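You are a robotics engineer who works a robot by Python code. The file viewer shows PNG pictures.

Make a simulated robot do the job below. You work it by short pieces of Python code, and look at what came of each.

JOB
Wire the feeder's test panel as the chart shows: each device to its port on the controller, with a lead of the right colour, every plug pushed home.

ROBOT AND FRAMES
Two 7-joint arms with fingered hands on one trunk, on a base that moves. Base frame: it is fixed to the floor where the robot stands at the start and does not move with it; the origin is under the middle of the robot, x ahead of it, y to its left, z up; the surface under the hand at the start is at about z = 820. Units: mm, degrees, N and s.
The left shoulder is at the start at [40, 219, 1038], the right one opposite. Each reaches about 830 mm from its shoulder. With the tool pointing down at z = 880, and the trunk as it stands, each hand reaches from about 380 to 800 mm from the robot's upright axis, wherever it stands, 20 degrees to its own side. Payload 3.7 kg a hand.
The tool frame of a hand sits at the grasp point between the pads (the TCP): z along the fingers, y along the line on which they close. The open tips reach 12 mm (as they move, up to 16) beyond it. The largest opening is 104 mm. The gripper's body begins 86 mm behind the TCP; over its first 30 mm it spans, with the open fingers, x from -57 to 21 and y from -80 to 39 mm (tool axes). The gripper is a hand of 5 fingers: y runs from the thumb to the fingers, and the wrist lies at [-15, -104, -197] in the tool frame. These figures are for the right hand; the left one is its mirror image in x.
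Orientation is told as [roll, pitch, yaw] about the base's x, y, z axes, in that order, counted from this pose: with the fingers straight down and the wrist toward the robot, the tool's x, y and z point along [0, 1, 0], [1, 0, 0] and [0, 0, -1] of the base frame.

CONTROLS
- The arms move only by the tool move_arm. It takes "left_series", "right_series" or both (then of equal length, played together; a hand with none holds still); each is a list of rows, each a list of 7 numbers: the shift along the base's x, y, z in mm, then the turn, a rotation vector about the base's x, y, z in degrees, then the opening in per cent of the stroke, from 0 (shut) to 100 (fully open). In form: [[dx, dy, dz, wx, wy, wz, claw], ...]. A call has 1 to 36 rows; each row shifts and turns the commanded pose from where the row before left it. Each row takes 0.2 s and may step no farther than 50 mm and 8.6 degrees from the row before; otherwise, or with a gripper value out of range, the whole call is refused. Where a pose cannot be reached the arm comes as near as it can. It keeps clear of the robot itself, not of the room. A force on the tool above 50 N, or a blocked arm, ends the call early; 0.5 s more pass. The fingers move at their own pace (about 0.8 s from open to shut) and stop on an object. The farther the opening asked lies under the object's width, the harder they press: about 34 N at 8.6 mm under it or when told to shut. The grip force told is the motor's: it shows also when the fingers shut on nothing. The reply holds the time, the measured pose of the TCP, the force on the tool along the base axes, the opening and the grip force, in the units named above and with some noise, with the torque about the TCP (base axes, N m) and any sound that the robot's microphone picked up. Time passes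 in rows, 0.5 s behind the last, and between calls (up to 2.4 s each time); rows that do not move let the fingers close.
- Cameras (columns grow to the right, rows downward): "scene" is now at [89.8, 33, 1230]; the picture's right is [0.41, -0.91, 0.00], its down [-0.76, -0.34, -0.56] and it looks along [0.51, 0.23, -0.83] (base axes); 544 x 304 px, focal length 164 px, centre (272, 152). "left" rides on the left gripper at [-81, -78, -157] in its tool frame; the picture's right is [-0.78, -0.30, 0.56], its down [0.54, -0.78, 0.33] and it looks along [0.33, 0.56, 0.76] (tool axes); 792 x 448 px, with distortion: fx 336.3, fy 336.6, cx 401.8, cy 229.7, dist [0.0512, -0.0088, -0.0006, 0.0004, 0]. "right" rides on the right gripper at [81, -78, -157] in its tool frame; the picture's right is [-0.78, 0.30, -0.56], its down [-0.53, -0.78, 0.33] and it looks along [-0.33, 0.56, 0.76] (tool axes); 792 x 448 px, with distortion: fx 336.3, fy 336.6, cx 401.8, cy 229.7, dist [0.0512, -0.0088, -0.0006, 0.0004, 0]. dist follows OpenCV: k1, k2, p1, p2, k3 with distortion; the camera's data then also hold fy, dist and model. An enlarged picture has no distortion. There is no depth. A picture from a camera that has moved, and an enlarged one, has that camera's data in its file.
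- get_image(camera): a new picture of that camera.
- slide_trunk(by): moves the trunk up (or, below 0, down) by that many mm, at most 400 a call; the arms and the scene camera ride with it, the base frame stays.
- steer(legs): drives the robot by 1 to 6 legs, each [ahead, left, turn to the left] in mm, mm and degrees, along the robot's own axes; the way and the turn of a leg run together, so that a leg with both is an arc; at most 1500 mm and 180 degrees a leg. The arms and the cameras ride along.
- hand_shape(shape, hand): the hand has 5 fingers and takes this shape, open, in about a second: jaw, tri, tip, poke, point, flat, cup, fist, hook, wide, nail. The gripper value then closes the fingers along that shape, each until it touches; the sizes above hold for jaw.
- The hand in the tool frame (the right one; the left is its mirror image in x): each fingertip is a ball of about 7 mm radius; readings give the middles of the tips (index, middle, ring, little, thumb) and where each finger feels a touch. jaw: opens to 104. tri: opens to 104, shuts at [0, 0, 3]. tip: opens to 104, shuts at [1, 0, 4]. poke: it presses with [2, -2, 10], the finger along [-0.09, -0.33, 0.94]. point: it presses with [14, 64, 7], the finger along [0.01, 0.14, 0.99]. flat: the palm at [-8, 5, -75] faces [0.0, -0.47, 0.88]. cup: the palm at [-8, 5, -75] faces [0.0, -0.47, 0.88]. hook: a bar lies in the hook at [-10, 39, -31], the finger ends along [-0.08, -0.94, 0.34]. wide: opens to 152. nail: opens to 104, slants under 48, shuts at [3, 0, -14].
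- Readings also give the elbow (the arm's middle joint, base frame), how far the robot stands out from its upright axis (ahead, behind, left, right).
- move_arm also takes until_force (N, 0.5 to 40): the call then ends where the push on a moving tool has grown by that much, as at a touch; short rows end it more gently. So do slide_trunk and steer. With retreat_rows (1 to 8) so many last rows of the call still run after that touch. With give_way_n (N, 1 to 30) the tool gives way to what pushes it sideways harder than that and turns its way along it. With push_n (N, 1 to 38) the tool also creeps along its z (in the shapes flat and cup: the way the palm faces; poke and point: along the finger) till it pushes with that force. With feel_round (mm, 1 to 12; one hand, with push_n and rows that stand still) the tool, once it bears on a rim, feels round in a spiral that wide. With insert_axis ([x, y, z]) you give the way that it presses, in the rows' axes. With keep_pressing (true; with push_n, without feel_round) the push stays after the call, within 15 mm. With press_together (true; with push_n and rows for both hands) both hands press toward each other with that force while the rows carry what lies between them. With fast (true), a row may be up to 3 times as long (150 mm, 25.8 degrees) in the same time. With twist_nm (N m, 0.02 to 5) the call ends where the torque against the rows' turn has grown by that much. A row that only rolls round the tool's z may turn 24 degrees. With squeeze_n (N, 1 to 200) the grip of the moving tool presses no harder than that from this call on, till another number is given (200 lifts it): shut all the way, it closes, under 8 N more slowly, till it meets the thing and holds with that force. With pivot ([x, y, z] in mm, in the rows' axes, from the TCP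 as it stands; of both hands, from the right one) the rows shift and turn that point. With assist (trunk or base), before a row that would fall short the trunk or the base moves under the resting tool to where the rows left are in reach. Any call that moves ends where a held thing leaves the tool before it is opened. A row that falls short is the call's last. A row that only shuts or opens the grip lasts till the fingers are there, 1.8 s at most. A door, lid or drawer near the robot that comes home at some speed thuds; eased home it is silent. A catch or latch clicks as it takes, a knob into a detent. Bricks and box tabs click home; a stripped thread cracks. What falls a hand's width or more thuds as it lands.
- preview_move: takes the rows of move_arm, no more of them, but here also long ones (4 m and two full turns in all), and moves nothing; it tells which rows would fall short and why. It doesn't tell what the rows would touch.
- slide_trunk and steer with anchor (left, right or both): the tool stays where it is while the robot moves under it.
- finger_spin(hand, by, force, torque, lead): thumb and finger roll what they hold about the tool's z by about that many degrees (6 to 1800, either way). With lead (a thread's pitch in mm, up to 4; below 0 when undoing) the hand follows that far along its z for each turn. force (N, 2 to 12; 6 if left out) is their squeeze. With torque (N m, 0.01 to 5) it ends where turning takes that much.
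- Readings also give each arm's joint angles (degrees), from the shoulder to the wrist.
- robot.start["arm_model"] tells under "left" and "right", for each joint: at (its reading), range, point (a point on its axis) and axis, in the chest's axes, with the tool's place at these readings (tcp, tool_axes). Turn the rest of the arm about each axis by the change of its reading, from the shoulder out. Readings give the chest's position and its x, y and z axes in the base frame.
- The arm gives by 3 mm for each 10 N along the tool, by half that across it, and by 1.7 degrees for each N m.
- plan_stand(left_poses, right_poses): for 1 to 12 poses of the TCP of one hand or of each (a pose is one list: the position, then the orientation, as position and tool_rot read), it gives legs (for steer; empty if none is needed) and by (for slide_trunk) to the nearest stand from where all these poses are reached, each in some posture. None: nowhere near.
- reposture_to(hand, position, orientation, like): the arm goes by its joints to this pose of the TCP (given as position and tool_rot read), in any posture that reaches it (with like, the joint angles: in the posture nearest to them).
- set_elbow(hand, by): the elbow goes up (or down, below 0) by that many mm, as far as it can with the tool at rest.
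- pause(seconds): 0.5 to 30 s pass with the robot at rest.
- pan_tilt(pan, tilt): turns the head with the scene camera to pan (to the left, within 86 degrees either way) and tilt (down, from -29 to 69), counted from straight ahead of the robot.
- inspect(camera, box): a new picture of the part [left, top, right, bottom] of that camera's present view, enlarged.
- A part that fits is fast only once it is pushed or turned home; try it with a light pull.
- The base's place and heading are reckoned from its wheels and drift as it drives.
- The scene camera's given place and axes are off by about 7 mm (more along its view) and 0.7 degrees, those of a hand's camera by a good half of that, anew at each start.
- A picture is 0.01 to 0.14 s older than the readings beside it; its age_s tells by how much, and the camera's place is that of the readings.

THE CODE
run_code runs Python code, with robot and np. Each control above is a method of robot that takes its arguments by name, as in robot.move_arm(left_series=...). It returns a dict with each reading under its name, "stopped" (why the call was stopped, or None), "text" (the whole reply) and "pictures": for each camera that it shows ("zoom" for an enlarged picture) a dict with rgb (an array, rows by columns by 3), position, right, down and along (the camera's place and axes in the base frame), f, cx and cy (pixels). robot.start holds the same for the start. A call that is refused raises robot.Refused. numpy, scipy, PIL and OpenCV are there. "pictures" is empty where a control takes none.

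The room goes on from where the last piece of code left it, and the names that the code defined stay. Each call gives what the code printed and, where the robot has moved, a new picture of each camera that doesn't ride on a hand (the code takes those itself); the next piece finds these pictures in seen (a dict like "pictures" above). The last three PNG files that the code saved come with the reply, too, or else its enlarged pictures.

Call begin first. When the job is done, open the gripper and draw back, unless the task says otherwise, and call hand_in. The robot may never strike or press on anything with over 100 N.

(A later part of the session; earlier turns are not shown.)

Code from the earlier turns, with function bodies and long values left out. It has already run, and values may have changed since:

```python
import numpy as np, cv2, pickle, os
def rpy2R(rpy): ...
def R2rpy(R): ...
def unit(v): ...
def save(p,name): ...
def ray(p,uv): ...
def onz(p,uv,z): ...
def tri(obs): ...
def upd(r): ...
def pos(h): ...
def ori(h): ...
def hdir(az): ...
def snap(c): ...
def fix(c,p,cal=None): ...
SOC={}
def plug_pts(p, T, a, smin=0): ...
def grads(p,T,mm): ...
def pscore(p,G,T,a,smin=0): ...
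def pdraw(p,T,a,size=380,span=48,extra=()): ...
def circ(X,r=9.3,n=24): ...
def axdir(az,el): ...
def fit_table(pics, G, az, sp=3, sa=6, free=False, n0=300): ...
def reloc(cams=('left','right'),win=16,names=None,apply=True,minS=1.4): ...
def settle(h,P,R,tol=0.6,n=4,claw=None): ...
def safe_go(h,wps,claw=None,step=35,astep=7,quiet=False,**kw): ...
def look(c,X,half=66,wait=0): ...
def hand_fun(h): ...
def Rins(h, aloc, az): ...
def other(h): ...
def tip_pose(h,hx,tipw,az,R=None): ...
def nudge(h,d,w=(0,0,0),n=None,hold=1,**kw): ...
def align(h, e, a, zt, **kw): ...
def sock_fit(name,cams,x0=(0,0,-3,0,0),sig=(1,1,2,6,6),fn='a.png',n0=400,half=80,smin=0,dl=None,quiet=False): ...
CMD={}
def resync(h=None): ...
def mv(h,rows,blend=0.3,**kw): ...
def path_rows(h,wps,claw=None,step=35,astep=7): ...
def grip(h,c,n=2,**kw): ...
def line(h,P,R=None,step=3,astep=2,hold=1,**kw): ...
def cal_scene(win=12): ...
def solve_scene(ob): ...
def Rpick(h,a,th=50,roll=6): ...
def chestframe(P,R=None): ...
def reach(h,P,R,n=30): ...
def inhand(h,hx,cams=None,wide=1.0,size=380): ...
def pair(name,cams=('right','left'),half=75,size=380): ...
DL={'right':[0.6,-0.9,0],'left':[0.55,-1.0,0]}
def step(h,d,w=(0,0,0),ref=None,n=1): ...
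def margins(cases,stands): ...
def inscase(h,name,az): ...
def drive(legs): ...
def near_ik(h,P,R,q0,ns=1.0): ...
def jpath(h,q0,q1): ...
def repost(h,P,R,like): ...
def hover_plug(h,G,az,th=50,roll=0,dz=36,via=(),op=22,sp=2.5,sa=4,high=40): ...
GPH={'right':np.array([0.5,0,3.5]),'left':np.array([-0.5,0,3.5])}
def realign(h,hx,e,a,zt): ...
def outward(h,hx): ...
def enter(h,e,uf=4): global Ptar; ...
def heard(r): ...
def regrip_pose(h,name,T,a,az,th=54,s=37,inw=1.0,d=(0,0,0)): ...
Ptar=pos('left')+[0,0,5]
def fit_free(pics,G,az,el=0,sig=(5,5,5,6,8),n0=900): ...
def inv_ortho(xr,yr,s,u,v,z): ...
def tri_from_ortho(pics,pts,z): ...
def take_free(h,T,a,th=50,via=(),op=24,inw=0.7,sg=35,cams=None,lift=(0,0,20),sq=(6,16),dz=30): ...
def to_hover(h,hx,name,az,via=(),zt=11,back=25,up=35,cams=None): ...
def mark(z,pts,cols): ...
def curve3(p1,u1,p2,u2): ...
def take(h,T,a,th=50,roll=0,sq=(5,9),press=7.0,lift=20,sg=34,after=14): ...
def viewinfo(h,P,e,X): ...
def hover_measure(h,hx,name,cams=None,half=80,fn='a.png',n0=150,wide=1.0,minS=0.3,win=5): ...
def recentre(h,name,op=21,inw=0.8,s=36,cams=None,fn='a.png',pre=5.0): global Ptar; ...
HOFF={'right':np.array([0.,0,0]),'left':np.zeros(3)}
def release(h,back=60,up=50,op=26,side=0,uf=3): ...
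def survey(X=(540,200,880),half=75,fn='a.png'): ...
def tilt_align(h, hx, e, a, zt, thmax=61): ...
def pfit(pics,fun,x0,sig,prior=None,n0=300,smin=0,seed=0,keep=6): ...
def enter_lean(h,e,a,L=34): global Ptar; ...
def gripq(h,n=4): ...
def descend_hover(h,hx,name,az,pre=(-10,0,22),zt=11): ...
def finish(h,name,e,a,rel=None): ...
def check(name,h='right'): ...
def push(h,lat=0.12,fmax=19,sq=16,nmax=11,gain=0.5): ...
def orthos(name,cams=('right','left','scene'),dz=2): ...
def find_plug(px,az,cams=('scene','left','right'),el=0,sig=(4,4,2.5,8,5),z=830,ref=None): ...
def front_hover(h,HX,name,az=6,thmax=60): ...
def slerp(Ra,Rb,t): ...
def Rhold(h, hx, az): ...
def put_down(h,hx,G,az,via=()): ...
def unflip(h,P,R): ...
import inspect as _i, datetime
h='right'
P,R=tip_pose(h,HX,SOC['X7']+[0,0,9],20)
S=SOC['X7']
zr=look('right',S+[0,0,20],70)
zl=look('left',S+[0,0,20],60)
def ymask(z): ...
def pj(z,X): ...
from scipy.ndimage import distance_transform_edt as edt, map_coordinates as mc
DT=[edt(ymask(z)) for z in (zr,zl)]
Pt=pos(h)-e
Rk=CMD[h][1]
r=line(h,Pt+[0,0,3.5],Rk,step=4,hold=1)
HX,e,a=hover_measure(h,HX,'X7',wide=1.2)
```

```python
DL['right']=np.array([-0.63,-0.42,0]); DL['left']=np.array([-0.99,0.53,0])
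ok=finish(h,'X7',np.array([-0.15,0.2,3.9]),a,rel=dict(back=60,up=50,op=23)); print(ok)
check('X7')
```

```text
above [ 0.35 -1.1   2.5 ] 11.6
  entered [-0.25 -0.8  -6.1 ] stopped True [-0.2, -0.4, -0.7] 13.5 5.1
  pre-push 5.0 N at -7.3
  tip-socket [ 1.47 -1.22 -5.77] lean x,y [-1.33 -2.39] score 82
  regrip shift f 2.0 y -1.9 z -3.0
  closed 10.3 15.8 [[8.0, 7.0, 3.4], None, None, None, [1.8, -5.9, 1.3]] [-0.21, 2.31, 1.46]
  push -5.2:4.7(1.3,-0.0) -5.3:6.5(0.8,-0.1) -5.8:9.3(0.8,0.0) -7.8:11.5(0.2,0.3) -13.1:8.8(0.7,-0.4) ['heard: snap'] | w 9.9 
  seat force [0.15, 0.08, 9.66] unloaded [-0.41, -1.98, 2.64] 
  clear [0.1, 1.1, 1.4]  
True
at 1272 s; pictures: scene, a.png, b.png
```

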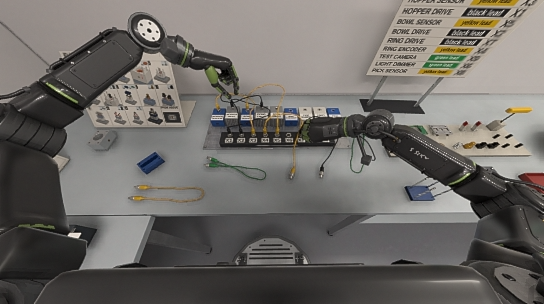

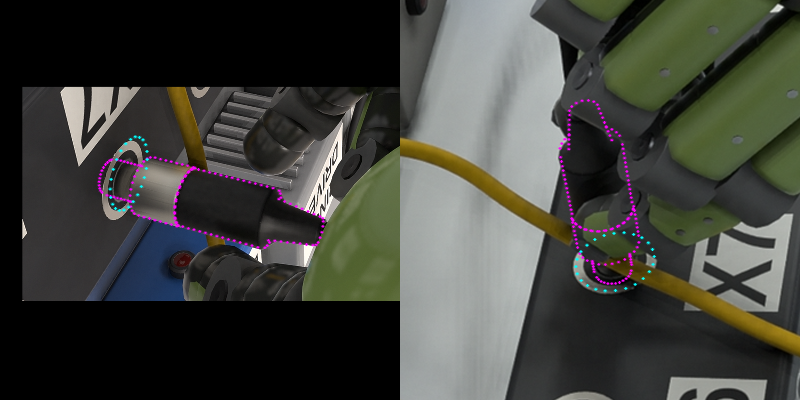

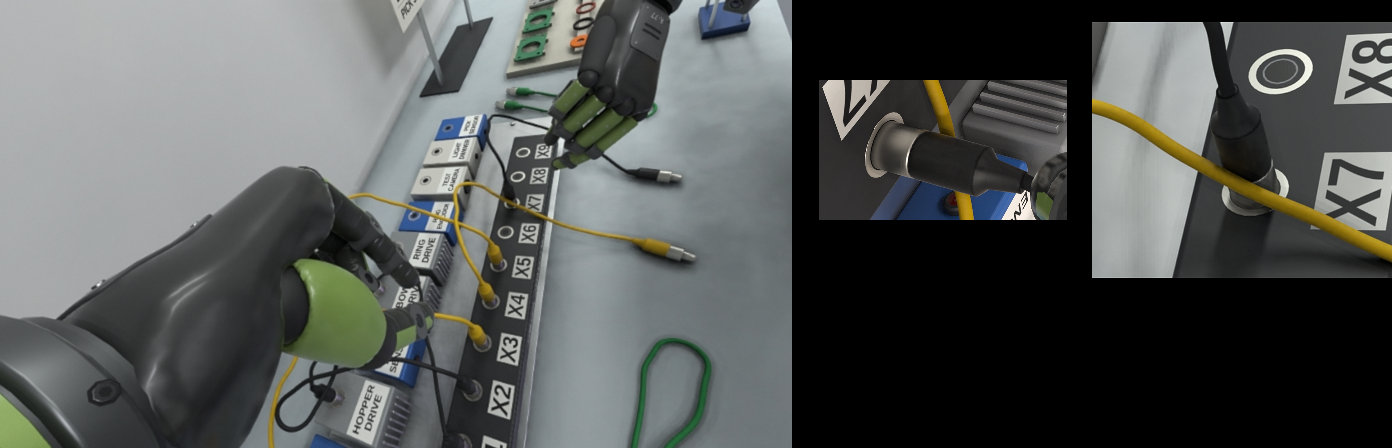

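```python
r=line(h,CMD[h][0]+[-35,-10,110],step=8,hold=0,until_force=3); print(r['stopped'],pos(h))
pl,pr_,zs=survey((500,30,860),85)
```

```text
None [ 415.3   16.  1042.7]
at 1278 s; pictures: scene, a.png, b.png
```

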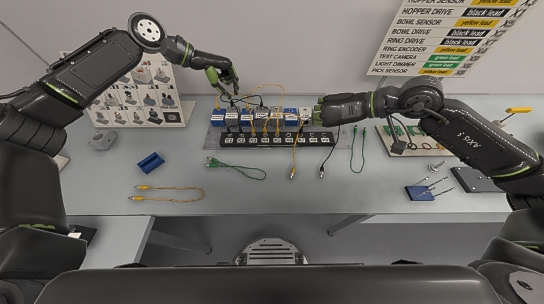

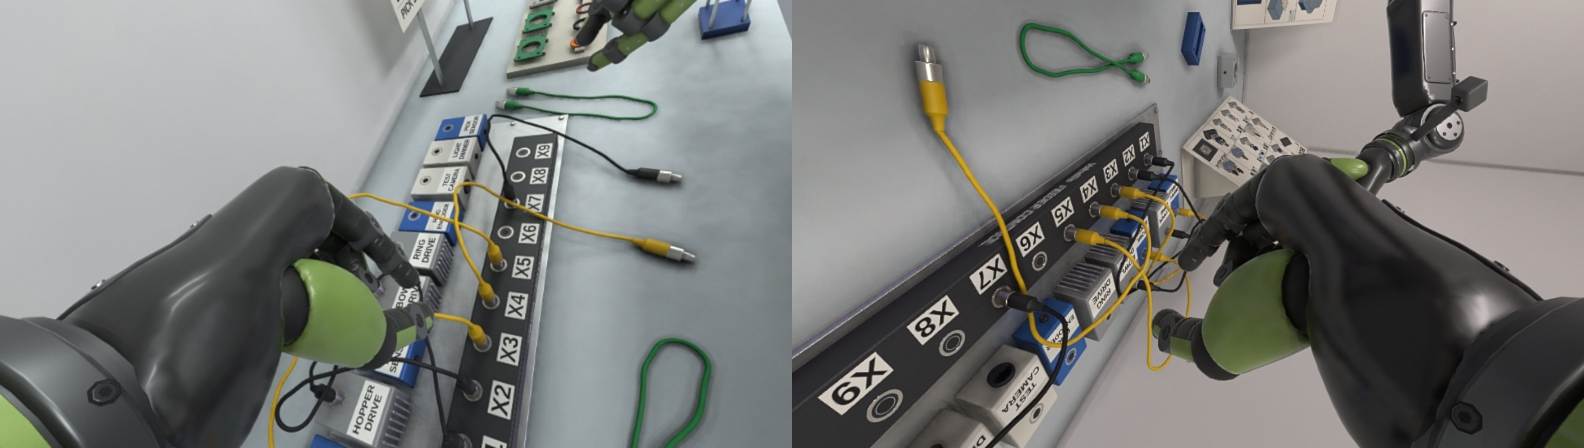

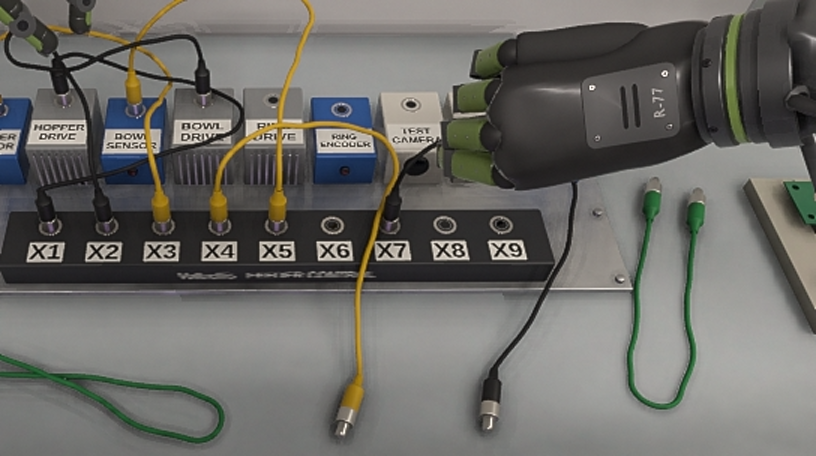

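```python
Rp=Rpick(h,hdir(172),50,0)
T,a,im=hover_plug('right',[358,-33],172,sp=3.5,high=60,via=[(np.array([370,-50,1030.]),slerp(ori(h),Rp,0.6))])
pl=snap('left')
save(np.concatenate([im,cv2.resize(pl['rgb'],(672,380))],1),'a.png')
```

```text
plug [360.25 -38.01 169.89] score 64 q [53.7, 45.8, -62.6, 72.1, -61.3, 89.8, 134.7] elbow [210.8, -289.8, 1053.7]
at 1282 s; pictures: scene, a.png
```

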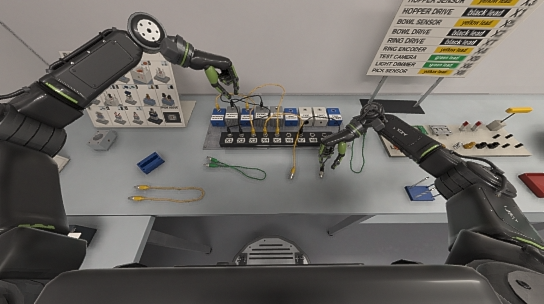

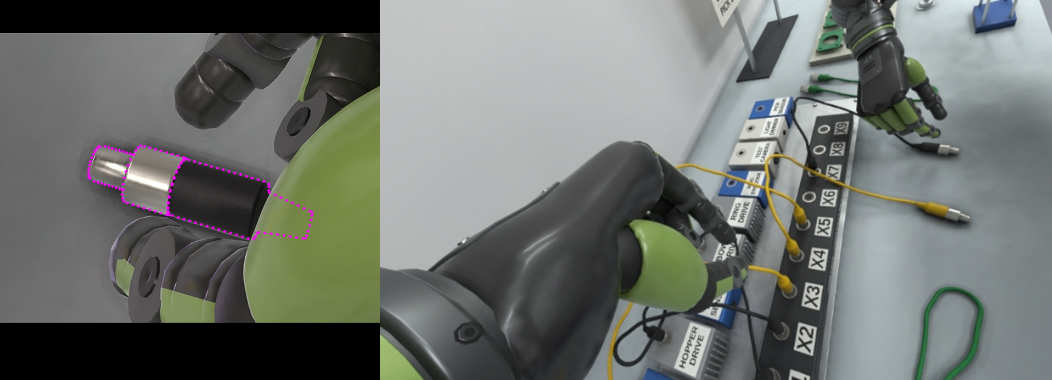

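```python
ok=take('right',T,a,after=20)
print(ok)
if ok:
    gripq('right',3)
    HX,ims=inhand('right',[0,0.3,5,50,0],cams=['right'])
    pl=snap('left')
    save(np.concatenate([ims[0],cv2.resize(pl['rgb'],(672,380))],1),'a.png')
```

```text
touch at [365.1 -39.4 832.6] rel [ 1.27 -0.75  1.74] True rot err [-0.38 -0.44 -0.18]
pressed [ 1.17 -0.75  0.94] F 7.5 [[-3.3, 13.5, 8.8], None, None, None, [-3.1, -16.4, 10.4]]
closed 5 15.2 5.3 [[-2.5, 10.6, 7.2], None, None, None, [0.1, -9.2, 6.3]] [0.79, -0.35, 6.7]
closed 9 12.9 9.2 [[-0.3, 8.1, 6.2], None, None, None, [1.1, -8.2, 4.9]] [1.03, 0.69, 6.12]
lifted 14.3 3.8 [0.7, 11.4, 2.3] [1.7, -12.7, 2.9] 
firm 12.3 8.8 [[1.5, 6.5, 3.5], None, None, None, [1.7, -6.9, 3.6]]
True
  contacts [1.97 6.8  3.47] [ 2.17 -6.97  2.83] span 13.8 gf 8.8
in hand [ 5.27 -0.02  8.42 49.07  0.52] score 57 outward 1.6 held at 40.2 w 12.3 gf 9.1
at 1297 s; pictures: scene, a.png
```

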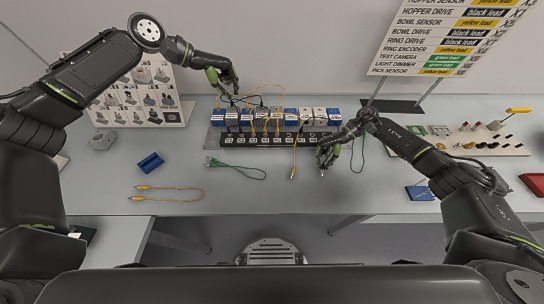

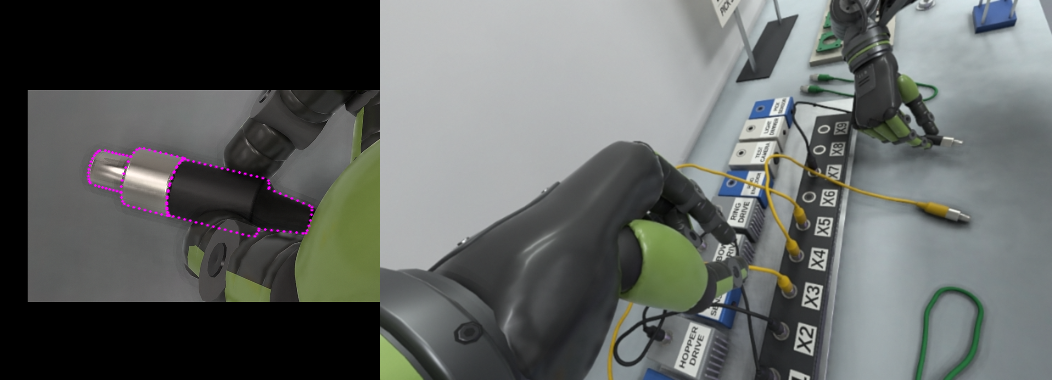

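```python
safe_go('left',[(np.array([460,400,1075.]),rpy2R([-10,-15,-55]))],step=30,quiet=True)
Tl,al=hand_fun(h)[1](HX); Ri=Rins(h,al,42)
Rs=ori(h); Ps=pos(h)
safe_go(h,[(Ps+[5,0,70],Rs),(np.array([400,20,1020.]),slerp(Rs,Ri,0.5)),(np.array([430,90,1110.]),Ri)],step=20,astep=6)
HX,ims=inhand(h,HX,cams=['right'],wide=2)
drive([[88,0,0]])
print(pos(h),pos('left'))
IM=reloc(cams=('left',),win=7)
pl,pr_,zs=survey((580,130,900),85)
```

```text
right t 1303.3 P [429.6, 89.0, 1109.7] rpy [-49.0, 0.5, 132.3] F [0.2, 0.1, -1.0] T [-0.01, -0.03, 0.04] w 11.6 gf 8.7 q [65.9, 43.9, -43.1, 105.9, -73.5, 70.3, 90.2] 
   > right_touch: [[2.3, 7.3, 2.7], -, -, -, [2.2, -6.4, 3.5]]
   > right joints allow a turn about the tool's z of: [100.0, -210.0]
   elbow [238.3, -278.4, 1100.0]
in hand [ 4.05  0.8   7.69 49.48  3.3 ] score 58 outward 2.5 held at 38.6 w 11.6 gf 8.7
drive None [22.6, 134.7, 4.8] []
[ 516.7   96.2 1108.8] [ 546.7  407.5 1076.4]
left [-1.57 -0.94  0.  ] 18
reloc [-1.33 -0.31  0.07] n 10 res 0.53731305405622
at 1308 s; pictures: scene, a.png, b.png
```

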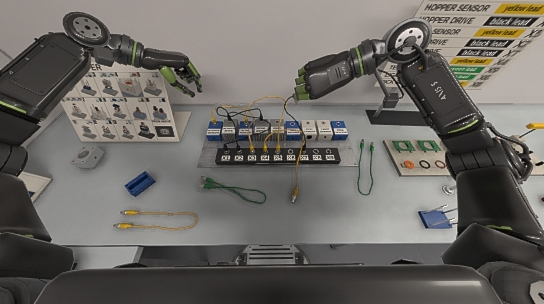

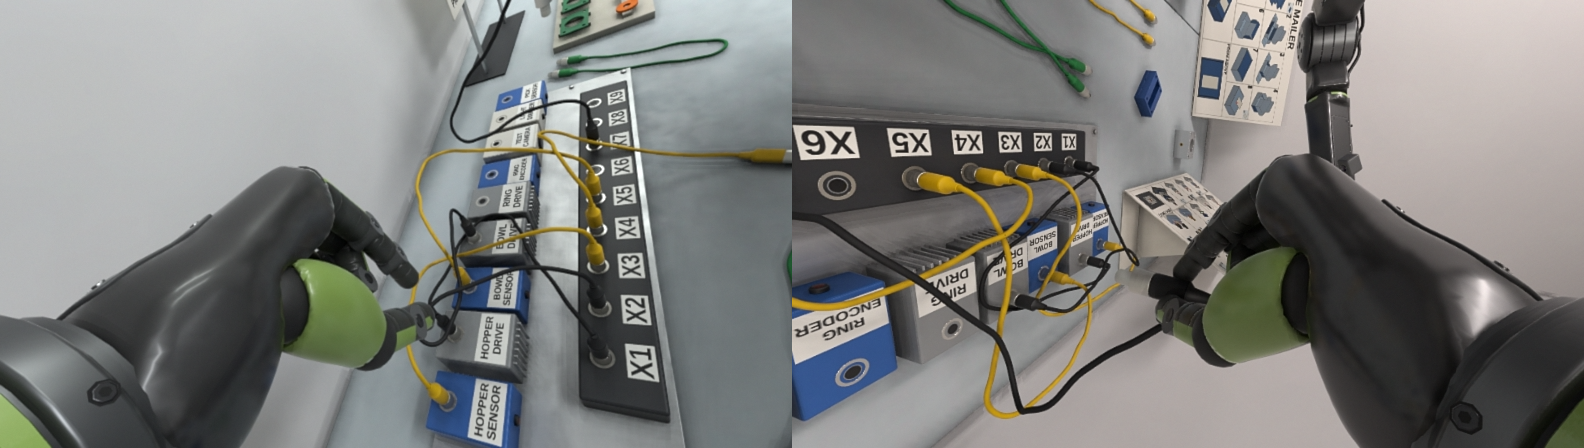

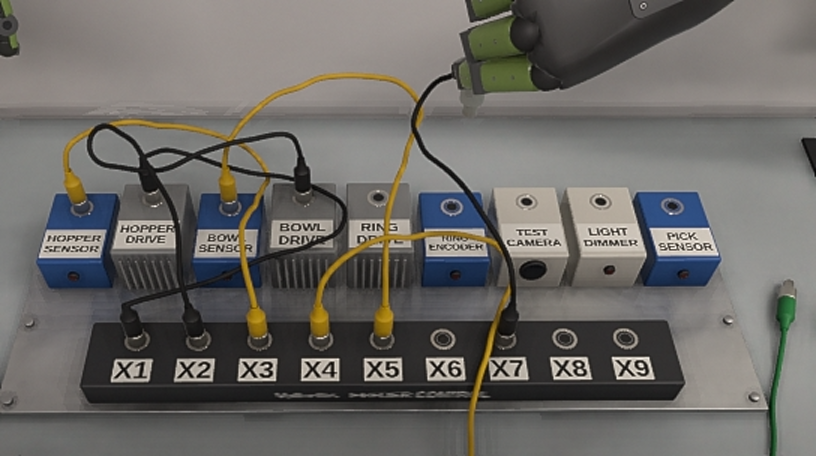

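```python
u1=[(585,170),(570,158),(540,150),(500,150),(460,150),(432,155),(418,175),(420,205),(433,235)]
u2=np.array([(385,300),(387,240),(395,190),(408,150),(420,110),(405,82),(350,75),(290,88),(250,112),(230,145)])/1.5
print(curve3(pl,u1,zs,u2).round(0))
u1=[(590,125),(583,103),(555,103),(520,118),(490,135),(465,140),(453,125),(455,100)]
u2=np.array([(513,300),(510,260),(495,220),(465,185),(430,150),(415,125),(422,95),(450,76)])/1.5
print(curve3(pl,u1,zs,u2).round(0))
P,R=tip_pose(h,HX,SOC['D5']+[0,0,11],42); print(P,R2rpy(R))
```

```text
[[ 503.  145.  906.    0.]
 [ 515.  145.  927.    1.]
 [ 544.  145.  946.    0.]
 [ 542.  245. 1036.    0.]
 [ 648.  129.  952.    0.]
 [ 665.  167.  982.    0.]
 [ 729.  137.  925.    0.]
 [ 664.  238.  966.    0.]
 [ 642.  271.  949.    0.]]
[[ 510.   47.  896.    4.]
 [ 510.   52.  931.    0.]
 [ 538.   63.  948.    0.]
 [ 575.   87.  954.    0.]
 [ 608.  114.  956.    0.]
 [ 635.  129.  968.    0.]
 [ 647.  119.  987.    0.]
 [ 636.  107. 1012.    2.]]
[633.57 154.84 929.97] [-49.48   3.3  134.81]
at 1308 s; pictures: none, as the robot has not moved
```

```python
safe_go('left',[(np.array([550,460,1040.]),rpy2R([-10,-15,-55]))],step=30,quiet=True)
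safe_go(h,[(np.array([560,190,1130.]),R),(P+[-15,25,130],R),(P+[-15,12,90],R)],step=20,astep=6)
HX,ims=inhand(h,HX,cams=['right','left'],wide=2)
pl,pr_,zs=survey((600,150,920),75)
save(np.concatenate(ims,1),'c.png')
```

```text
right t 1313.8 P [619.2, 167.6, 1020.4] rpy [-49.5, 3.0, 134.5] F [-0.3, 0.7, -0.2] T [0.0, 0.0, 0.0] w 11.7 gf 8.8 q [66.4, 25.7, -51.4, 76.7, -79.7, 67.9, 69.4] 
   > right_touch: [[1.4, 6.6, 3.4], -, -, -, [0.8, -7.1, 2.8]]
   > right joints allow a turn about the tool's z of: [110.0, -200.0]
   elbow [370.4, -180.9, 1077.5]
in hand [ 0.63 -0.88  5.23 49.52  0.93] score 90 outward 2.0 held at 35.2 w 11.7 gf 9.0
at 1315 s; pictures: scene, a.png, b.png, c.png
```

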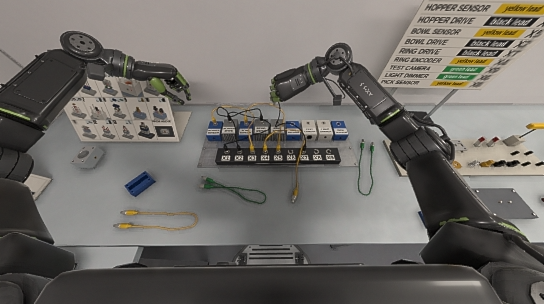

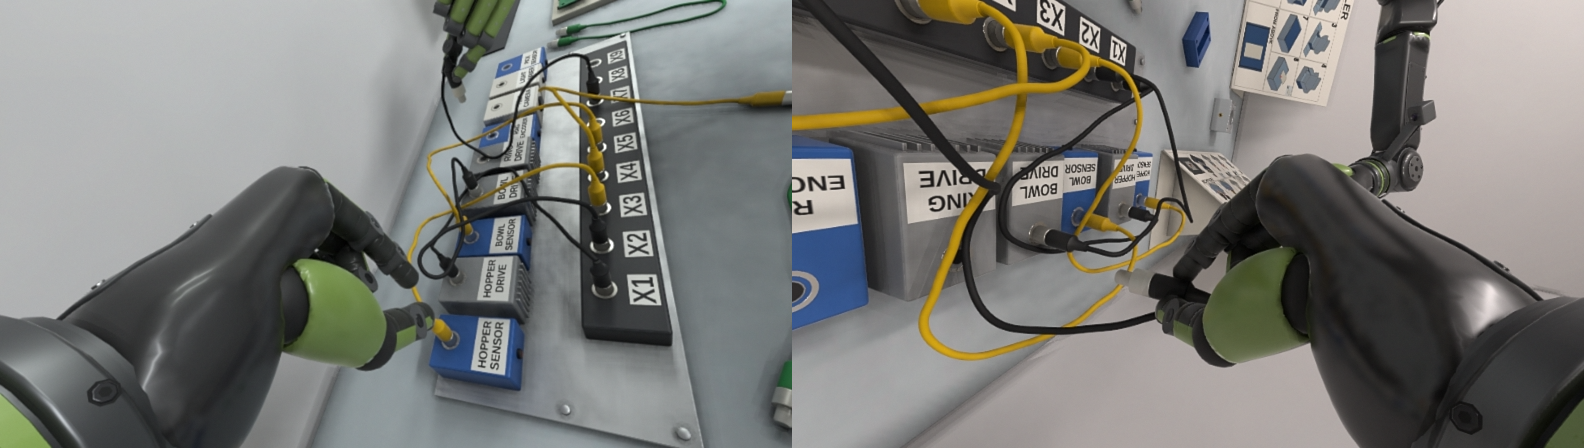

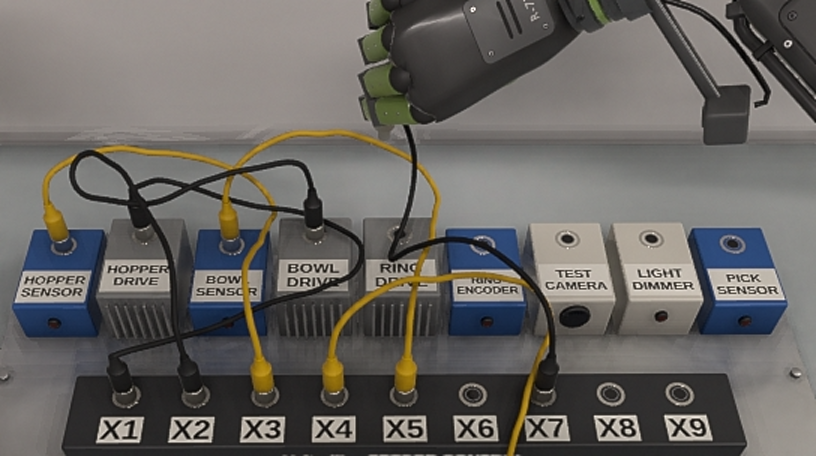

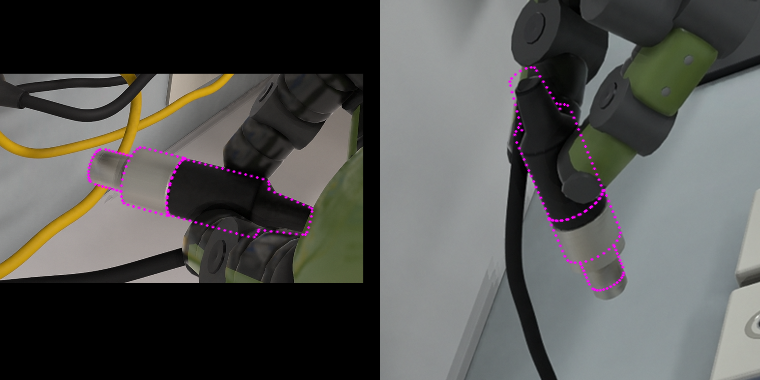

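```python
u1=[(590,70),(583,55),(560,60),(535,80),(522,110),(512,140),(497,157),(480,153),(460,138),(447,115),(443,85)]
u2=np.array([(548,355),(550,320),(535,280),(500,250),(465,238),(425,245),(393,257),(402,230),(412,195),(413,160),(407,125)])/1.5
print(curve3(pl,u1,zs,u2).round(0))
u2r=np.array([(805,0),(860,60),(920,125),(965,172),(995,187),(980,205),(966,245),(972,295),(1000,325),(1060,331),(1150,316)])-[792,0]
print(curve3(pl,u1,pr_,u2r).round(0))
print(SOC['D5'])
save(np.concatenate(orthos('D5'),1),'a.png')
```

```text
[[506.  50. 905.   0.]
 [511.  52. 930.   0.]
 [518. 147. 983.   0.]
 [551. 127. 957.   0.]
 [565. 156. 941.   0.]
 [637.  31. 803.   0.]
 [615. 156. 875.   0.]
 [682.  71. 818.   0.]
 [659. 150. 914.   0.]
 [659. 155. 958.   0.]
 [641. 154. 991.  10.]]
[[ 515.   72.  916.   12.]
 [ 520.   64.  934.   10.]
 [ 534.   66.  940.    0.]
 [ 560.   94.  938.    0.]
 [ 576.  124.  919.    0.]
 [ 587.  158.  901.    0.]
 [ 612.  164.  881.    0.]
 [ 637.  156.  887.    0.]
 [ 660.  148.  913.    0.]
 [ 660.  154.  958.    0.]
 [ 641.  164. 1004.    0.]]
[635.62 157.35 876.86]
at 1315 s; pictures: a.png
```

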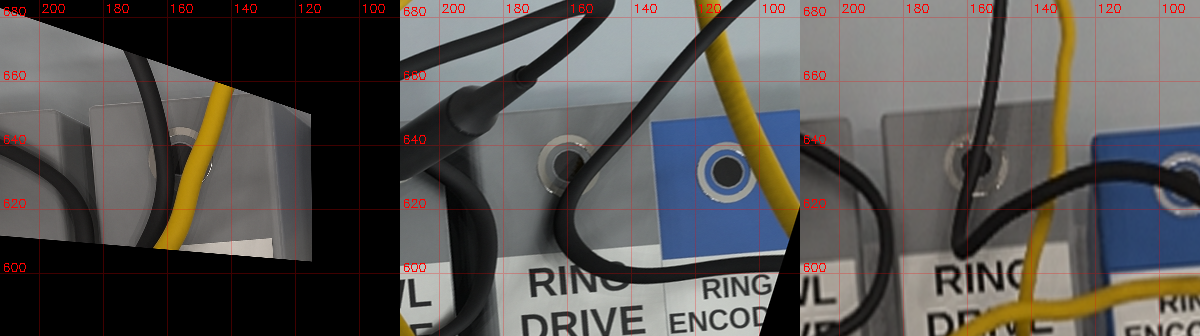

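```python
P,R=tip_pose(h,HX,SOC['D5']+[0,0,11],42)
safe_go(h,[(P+[-15,20,135],R),(P+[-25,75,125],R),(P+[-30,70,75],R)],step=14,astep=6,quiet=True)
r=line(h,P+[-28,40,40],R,step=6,hold=1,until_force=3); print(r['stopped'],pos(h)-P)
pl,pr_,zs=survey((600,150,920),75)
save(np.concatenate(orthos('D5'),1),'c.png')
```

```text
None [-26.76  39.88  40.18]
at 1321 s; pictures: scene, a.png, b.png, c.png
```

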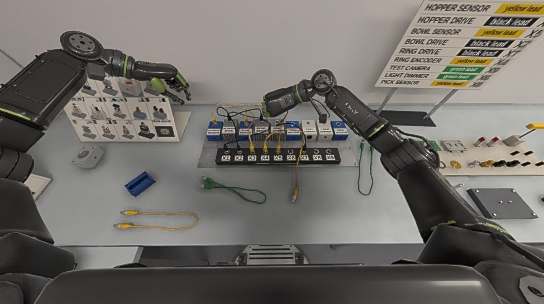

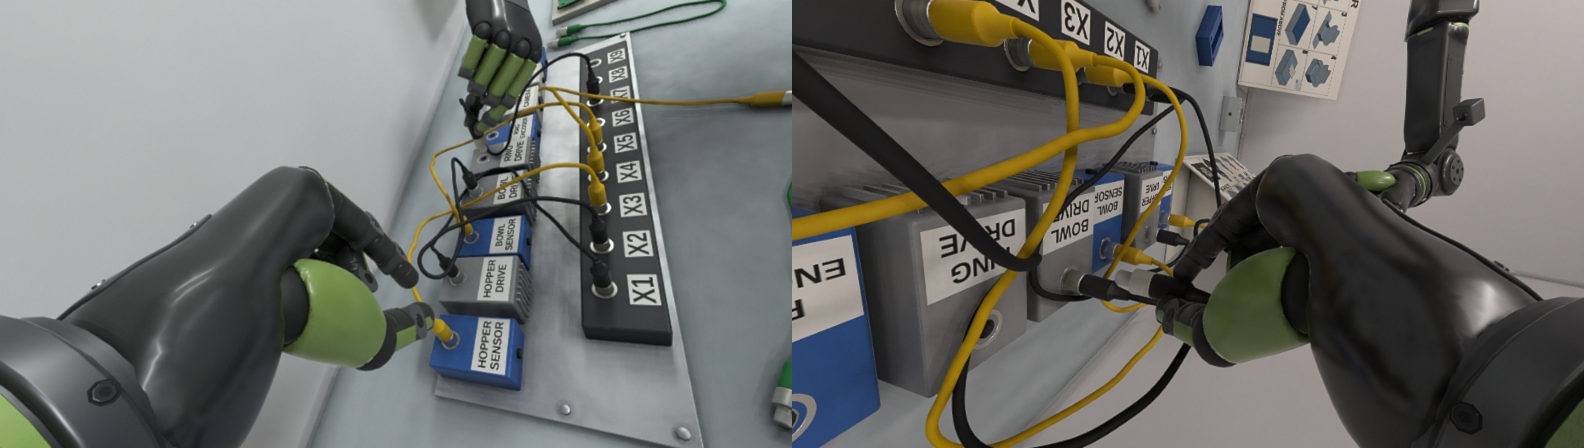

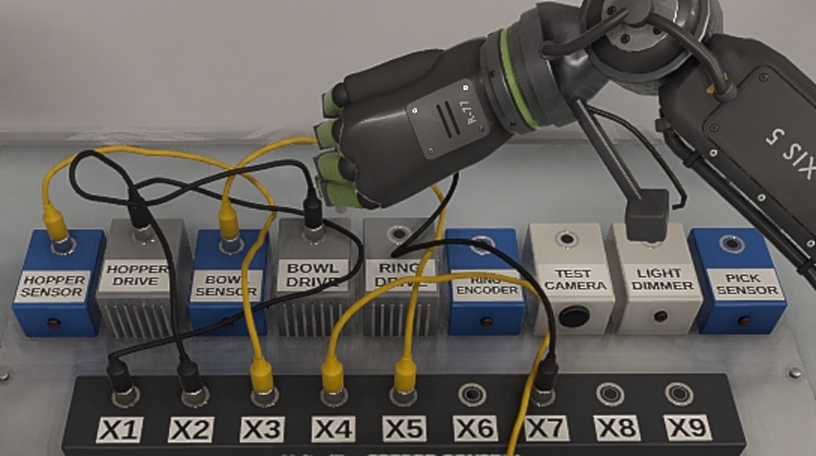

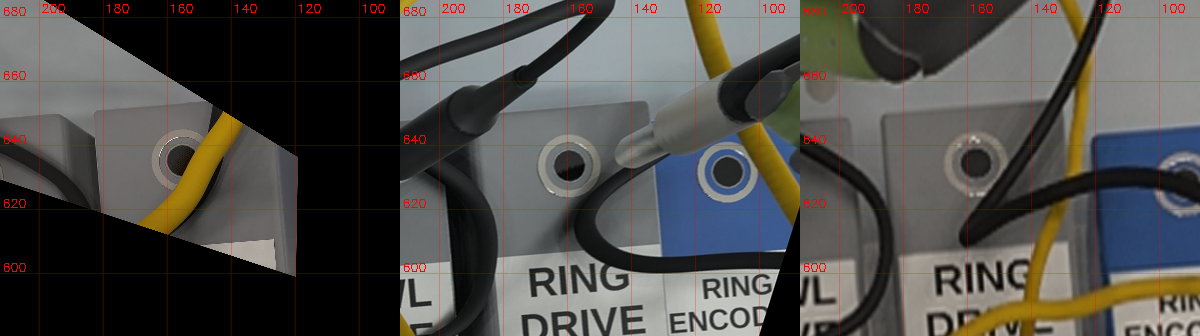

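```python
HX,e,a=descend_hover(h,HX,'D5',42,pre=(-6,14,10))
save(np.concatenate(orthos('D5'),1),'b.png')
```

```text
F [0.4, 0.0, 0.5]
  ring right 0.22 [-4.23 -0.91] WEAK  ring left 1.84 [-0.68 -0.32]
  hx [ 2.54  0.67  8.36 48.9   0.15] score 111 tip-socket [-0.63  1.93  9.78] axis [ 0.02 -0.   -1.  ]
  outward 3.1 held at 38.7 w 11.7 gf 9.0 q [57.9, 24.9, -52.1, 69.3, -77.9, 62.8, 57.3]
at 1325 s; pictures: scene, a.png, b.png
```

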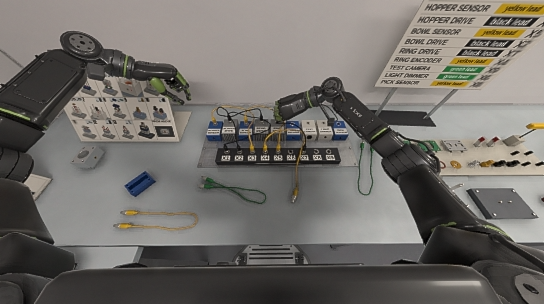

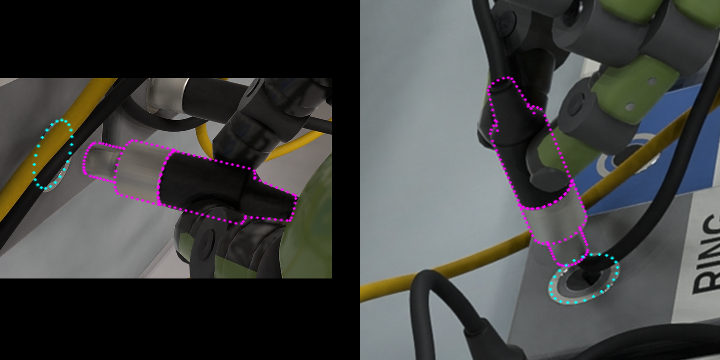

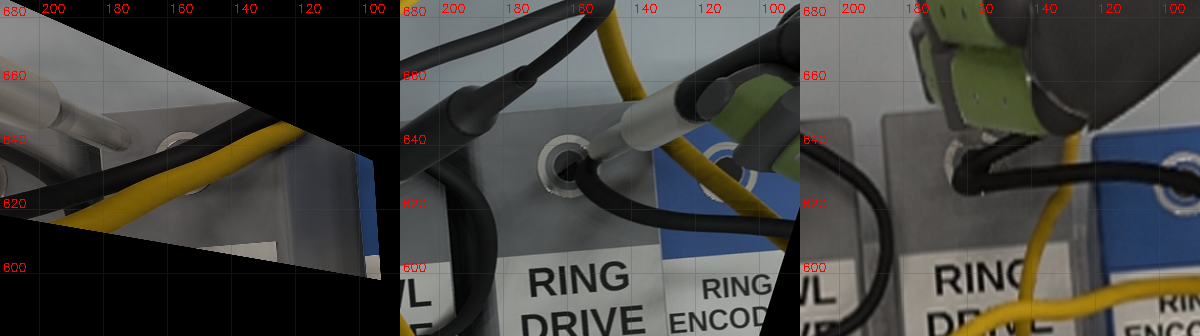

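```python
zl=look('left',[650,130,930],130); zs=look('scene',[640,130,920],50); pr_=fix('right',snap('right'))
save(np.concatenate([zl['rgb'],pr_['rgb']],1),'a.png'); save(cv2.resize(zs['rgb'],None,fx=1.5,fy=1.5,interpolation=cv2.INTER_CUBIC),'b.png')
```

```text
Traceback (most recent call last):
  File "code175", line 3, in <module>
    save(np.concatenate([zl['rgb'],pr_['rgb']],1),'a.png'); save(cv2.resize(zs['rgb'],None,fx=1.5,fy=1.5,interpolation=cv2.INTER_CUBIC),'b.png')
         ~~~~~~~~~~~~~~^^^^^^^^^^^^^^^^^^^^^^^^^^
ValueError: all the input array dimensions except for the concatenation axis must match exactly, but along dimension 0, the array at index 0 has size 447 and the array at index 1 has size 448
at 1325 s; pictures: 2279_zoom.png, 2281_zoom.png
```

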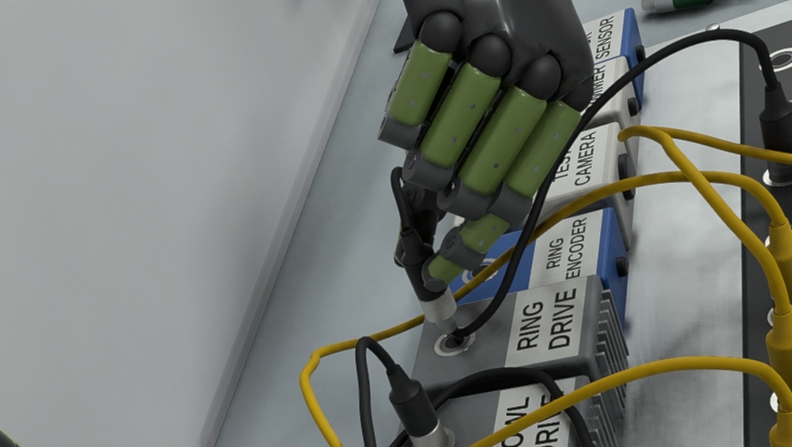

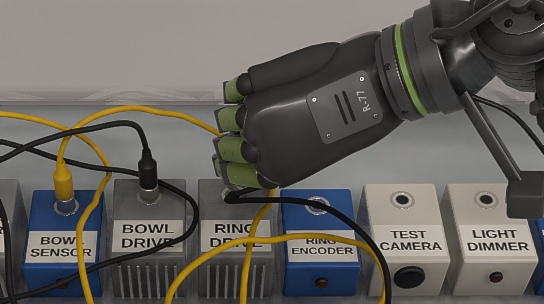

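```python
Pt=pos(h)-e; Rk=CMD[h][1]
line(h,Pt+[-3,18,10],Rk,step=4,hold=0)
r=line(h,Pt+[-3,18,1.8],Rk,step=2,hold=1,until_force=2); print(r['stopped'],pos(h)-Pt)
r=line(h,Pt+[-3,-26,1.8],Rk,step=4,hold=1,until_force=3); print(r['stopped'],pos(h)-Pt,r[h+'_wrist_force'])
o1=orthos('D5')
r=line(h,Pt+[-1,0,5],Rk,step=4,hold=1,until_force=3); print(r['stopped'],pos(h)-Pt)
HX,e,a=hover_measure(h,HX,'D5',wide=1.2); print(outward(h,HX))
save(np.concatenate([np.concatenate(o1,1),np.concatenate(orthos('D5'),1)],0),'b.png')
```

```text
None [-3.93 18.43  1.18]
None [ -2.03 -25.77   2.08] [-0.8, -0.2, -0.7]
None [-1.13  1.53  3.48]
  ring right 2.14 [ 1.27 -2.26]  ring left 2.25 [-0.61 -0.31]
  hx [ 2.06 -2.57  6.39 48.62  0.96] score 111 tip-socket [-1.39  0.99  4.96] axis [ 0.01  0.01 -1.  ]
(np.float64(1.9024500887166444), np.float64(37.04244774998998))
at 1333 s; pictures: scene, a.png, b.png
```

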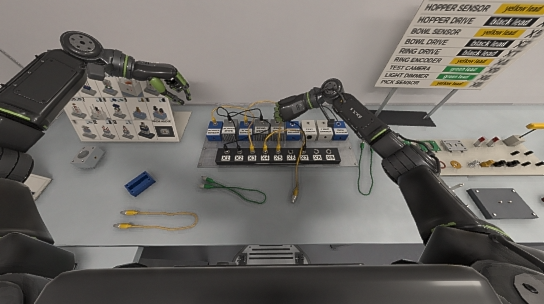

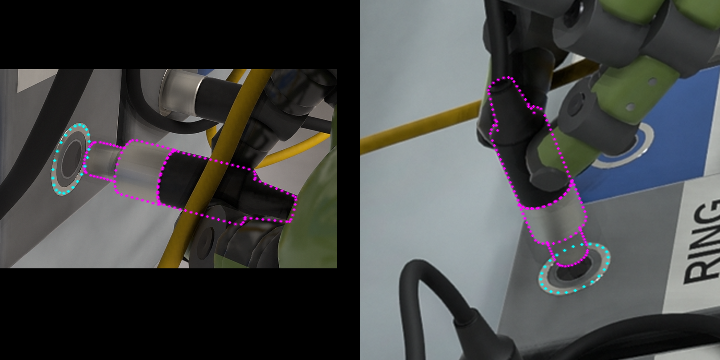

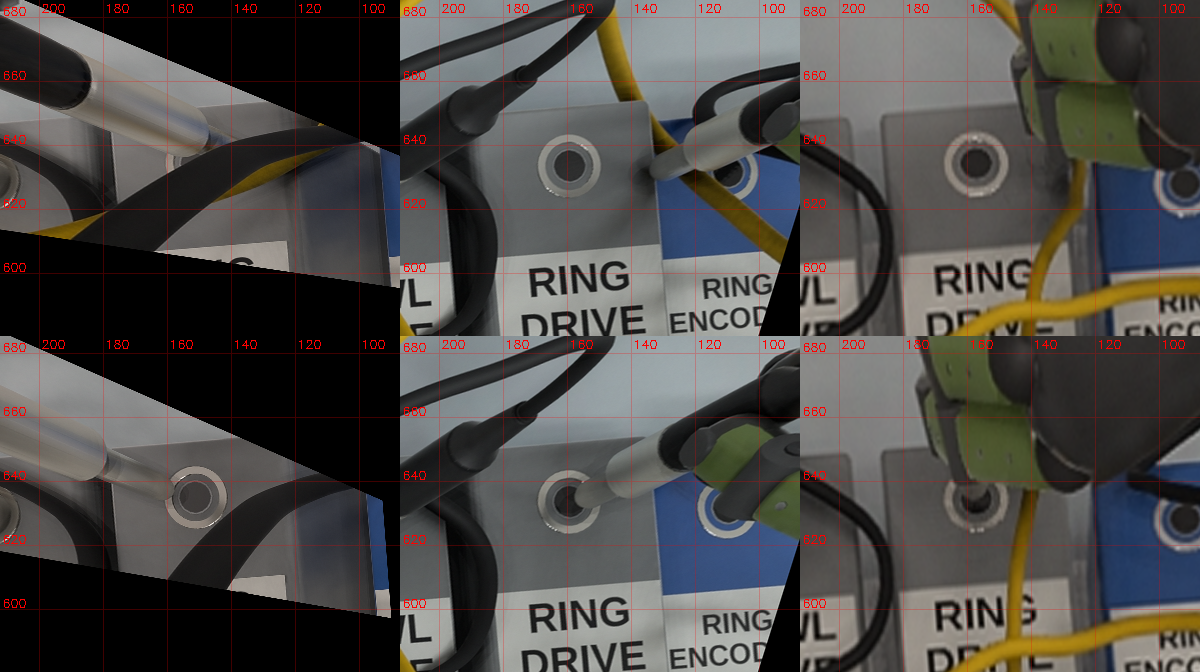

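```python
ok=finish(h,'D5',e,a,rel=dict(back=60,up=50,op=23)); print(ok)
check('D5')
```

```text
above [-1.49  0.69  2.86] 10.7
  entered [-1.79 -2.11 -2.64] stopped True [-0.3, 0.4, 1.9] 8.8 5.3
  pre-push 4.7 N at -4.4
  tip-socket [-0.94  1.25 -4.96] lean x,y [-1.68  1.21] score 89
  regrip shift f 2.7 y 3.7 z -1.4
  closed 9.7 15.5 [[4.4, 7.3, 3.7], None, None, None, [0.7, -7.0, 3.7]] [0.38, 0.06, 0.69]
  push -5.1:4.4(1.8,0.9) -4.5:7.1(1.8,0.5) -6.5:9.4(2.0,0.0) -6.8:10.8(1.1,-0.2) -9.4:11.7(0.7,0.5) -10.5:13.6(0.8,0.0) -11.4:15.0(2.0,-0.1) -12.0:15.5(0.8,0.8) -13.7:17.2(0.7,-1.2) -15.6:17.5(0.4,-0.5) -16.9:18.0(1.1,0.1) | w 9.3 
False
at 1356 s; pictures: scene, a.png, b.png
```

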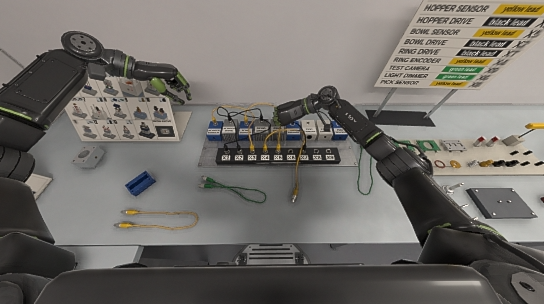

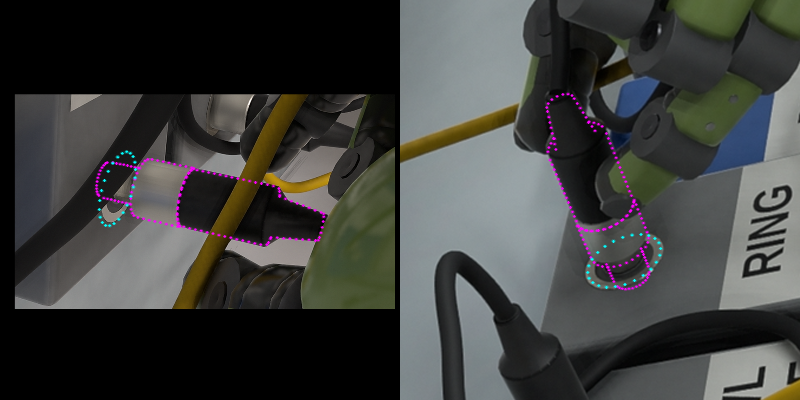

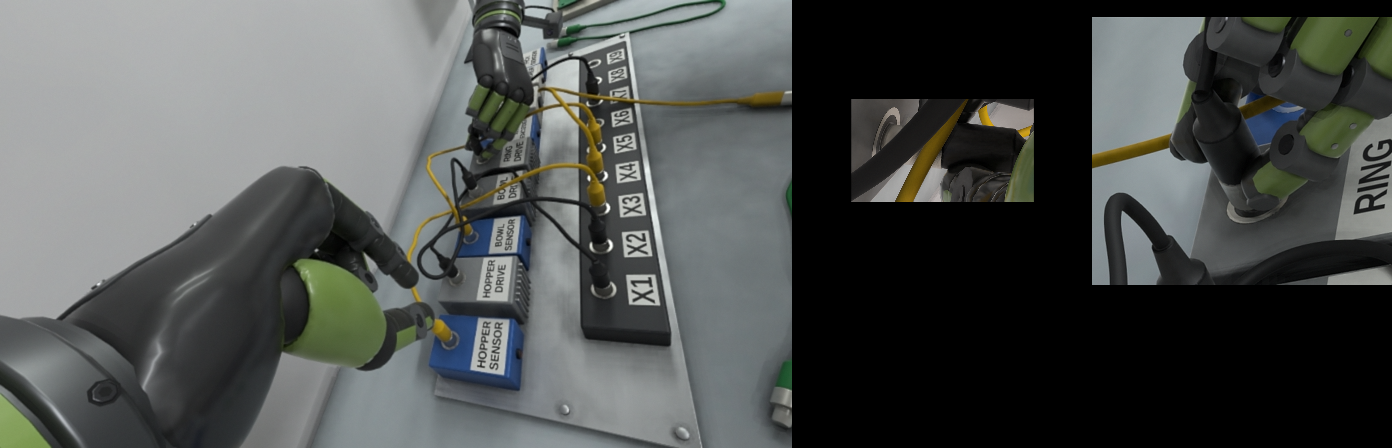

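```python
d=pos(h)-CMD[h][0]; print(d)
r=nudge(h,d*[1,1,0.9]+[0,0,2],n=2,hold=2,blend=0); print(r[h+'_mean force'],r.get(h+'_touch'))
grip(h,21); resync(h); 
r=line(h,Ptar+[0,0,-3],step=3,hold=1,until_force=3); print(r['stopped'],pos(h)-Ptar)
upd(robot.pause(seconds=0.5))
T,a=sock_fit('D5',['right','left'],x0=(0,0,-5,0,0),sig=(0.8,0.8,1.5,5,5),smin=5,dl=DL,n0=400)
save(np.concatenate(pair('D5',(h,'left'),half=45,size=500),1),'b.png')
```

```text
[ 0.41  0.68 12.66]
[0.9, 1.74, 3.23] [[3.8, 5.5, 3.5], None, None, None, [-6.4, -6.0, 2.8]]
None [-0.4  0.2 -3.7]
  tip-socket [-0.43  1.18 -4.02] lean x,y [-1.58  6.33] score 99
at 1360 s; pictures: scene, a.png, b.png
```

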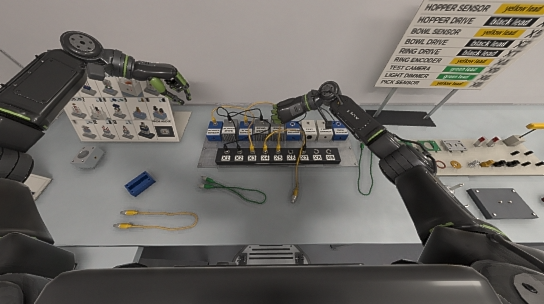

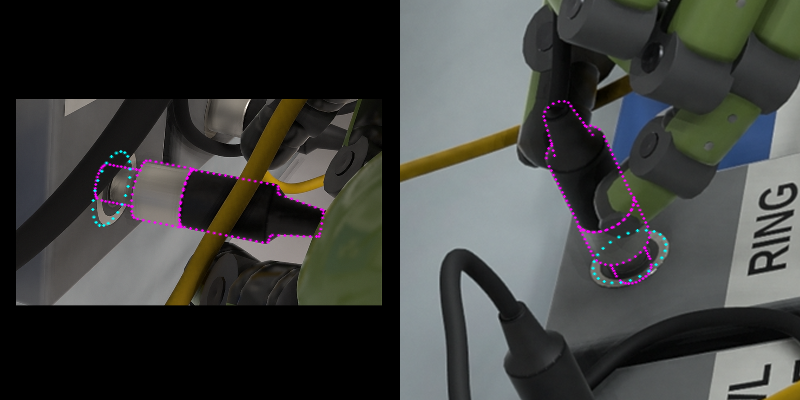

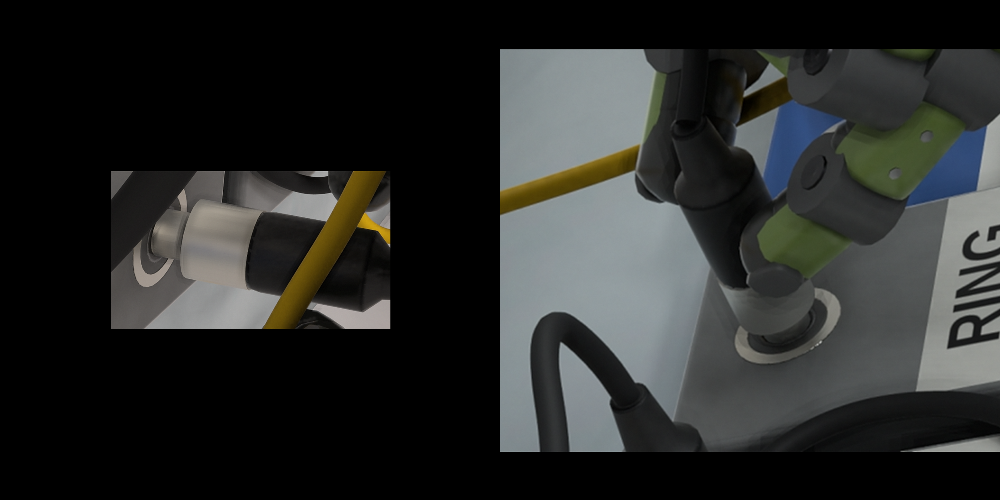

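```python
def regrip(h,name,T,a,s=36,inw=0.8):
    global Ptar
    R=ori(h); y=R[:,1].copy(); y[2]=0; y=unit(y); f=R[:,2].copy(); f[2]=0; f=unit(f)
    G=T-s*a; P=G+HOFF[h]-R@GPH[h]+inw*f
    print('  regrip shift f %.1f y %.1f z %.1f'%((P-pos(h))@f,(P-pos(h))@y,(P-pos(h))[2]))
    if np.linalg.norm(P-pos(h))>12: raise RuntimeError('large shift')
    line(h,P,R,step=2.5,hold=1)
    for q in (6,16): r=grip(h,0,n=3,squeeze_n=q)
    print('  closed',r[h+'_grip_width'],r[h+'_gripper_force'],r.get(h+'_touch'),r[h+'_mean force'])
    lean=-a[:2]/-a[2]; Ptar=pos(h)+[0,0,5]
    r=nudge(h,np.r_[-lean*(s-5),-0.5],n=2,hold=2,blend=0); print('  straightened',r[h+'_mean force'])
regrip(h,'D5',T,a)
upd(robot.pause(seconds=0.5))
T,a=sock_fit('D5',['right','left'],x0=(0,0,-5,0,0),sig=(0.8,0.8,1.5,4,4),smin=5,dl=DL,n0=400)
gripq(h,2)
```

```text
regrip shift f 2.6 y 0.5 z -0.1
  closed 9.3 16.5 [[0.9, 6.2, 4.1], None, None, None, [0.1, -7.0, 1.9]] [0.36, -0.13, 0.74]
  straightened [-0.85, 0.49, 0.5]
  tip-socket [-1.27  2.09 -3.84] lean x,y [-2.23  5.9 ] score 78
  contacts [1.75 8.25 4.15] [-0.05 -6.    1.75] span 14.6 gf 15.8
at 1366 s; pictures: scene, a.png
```

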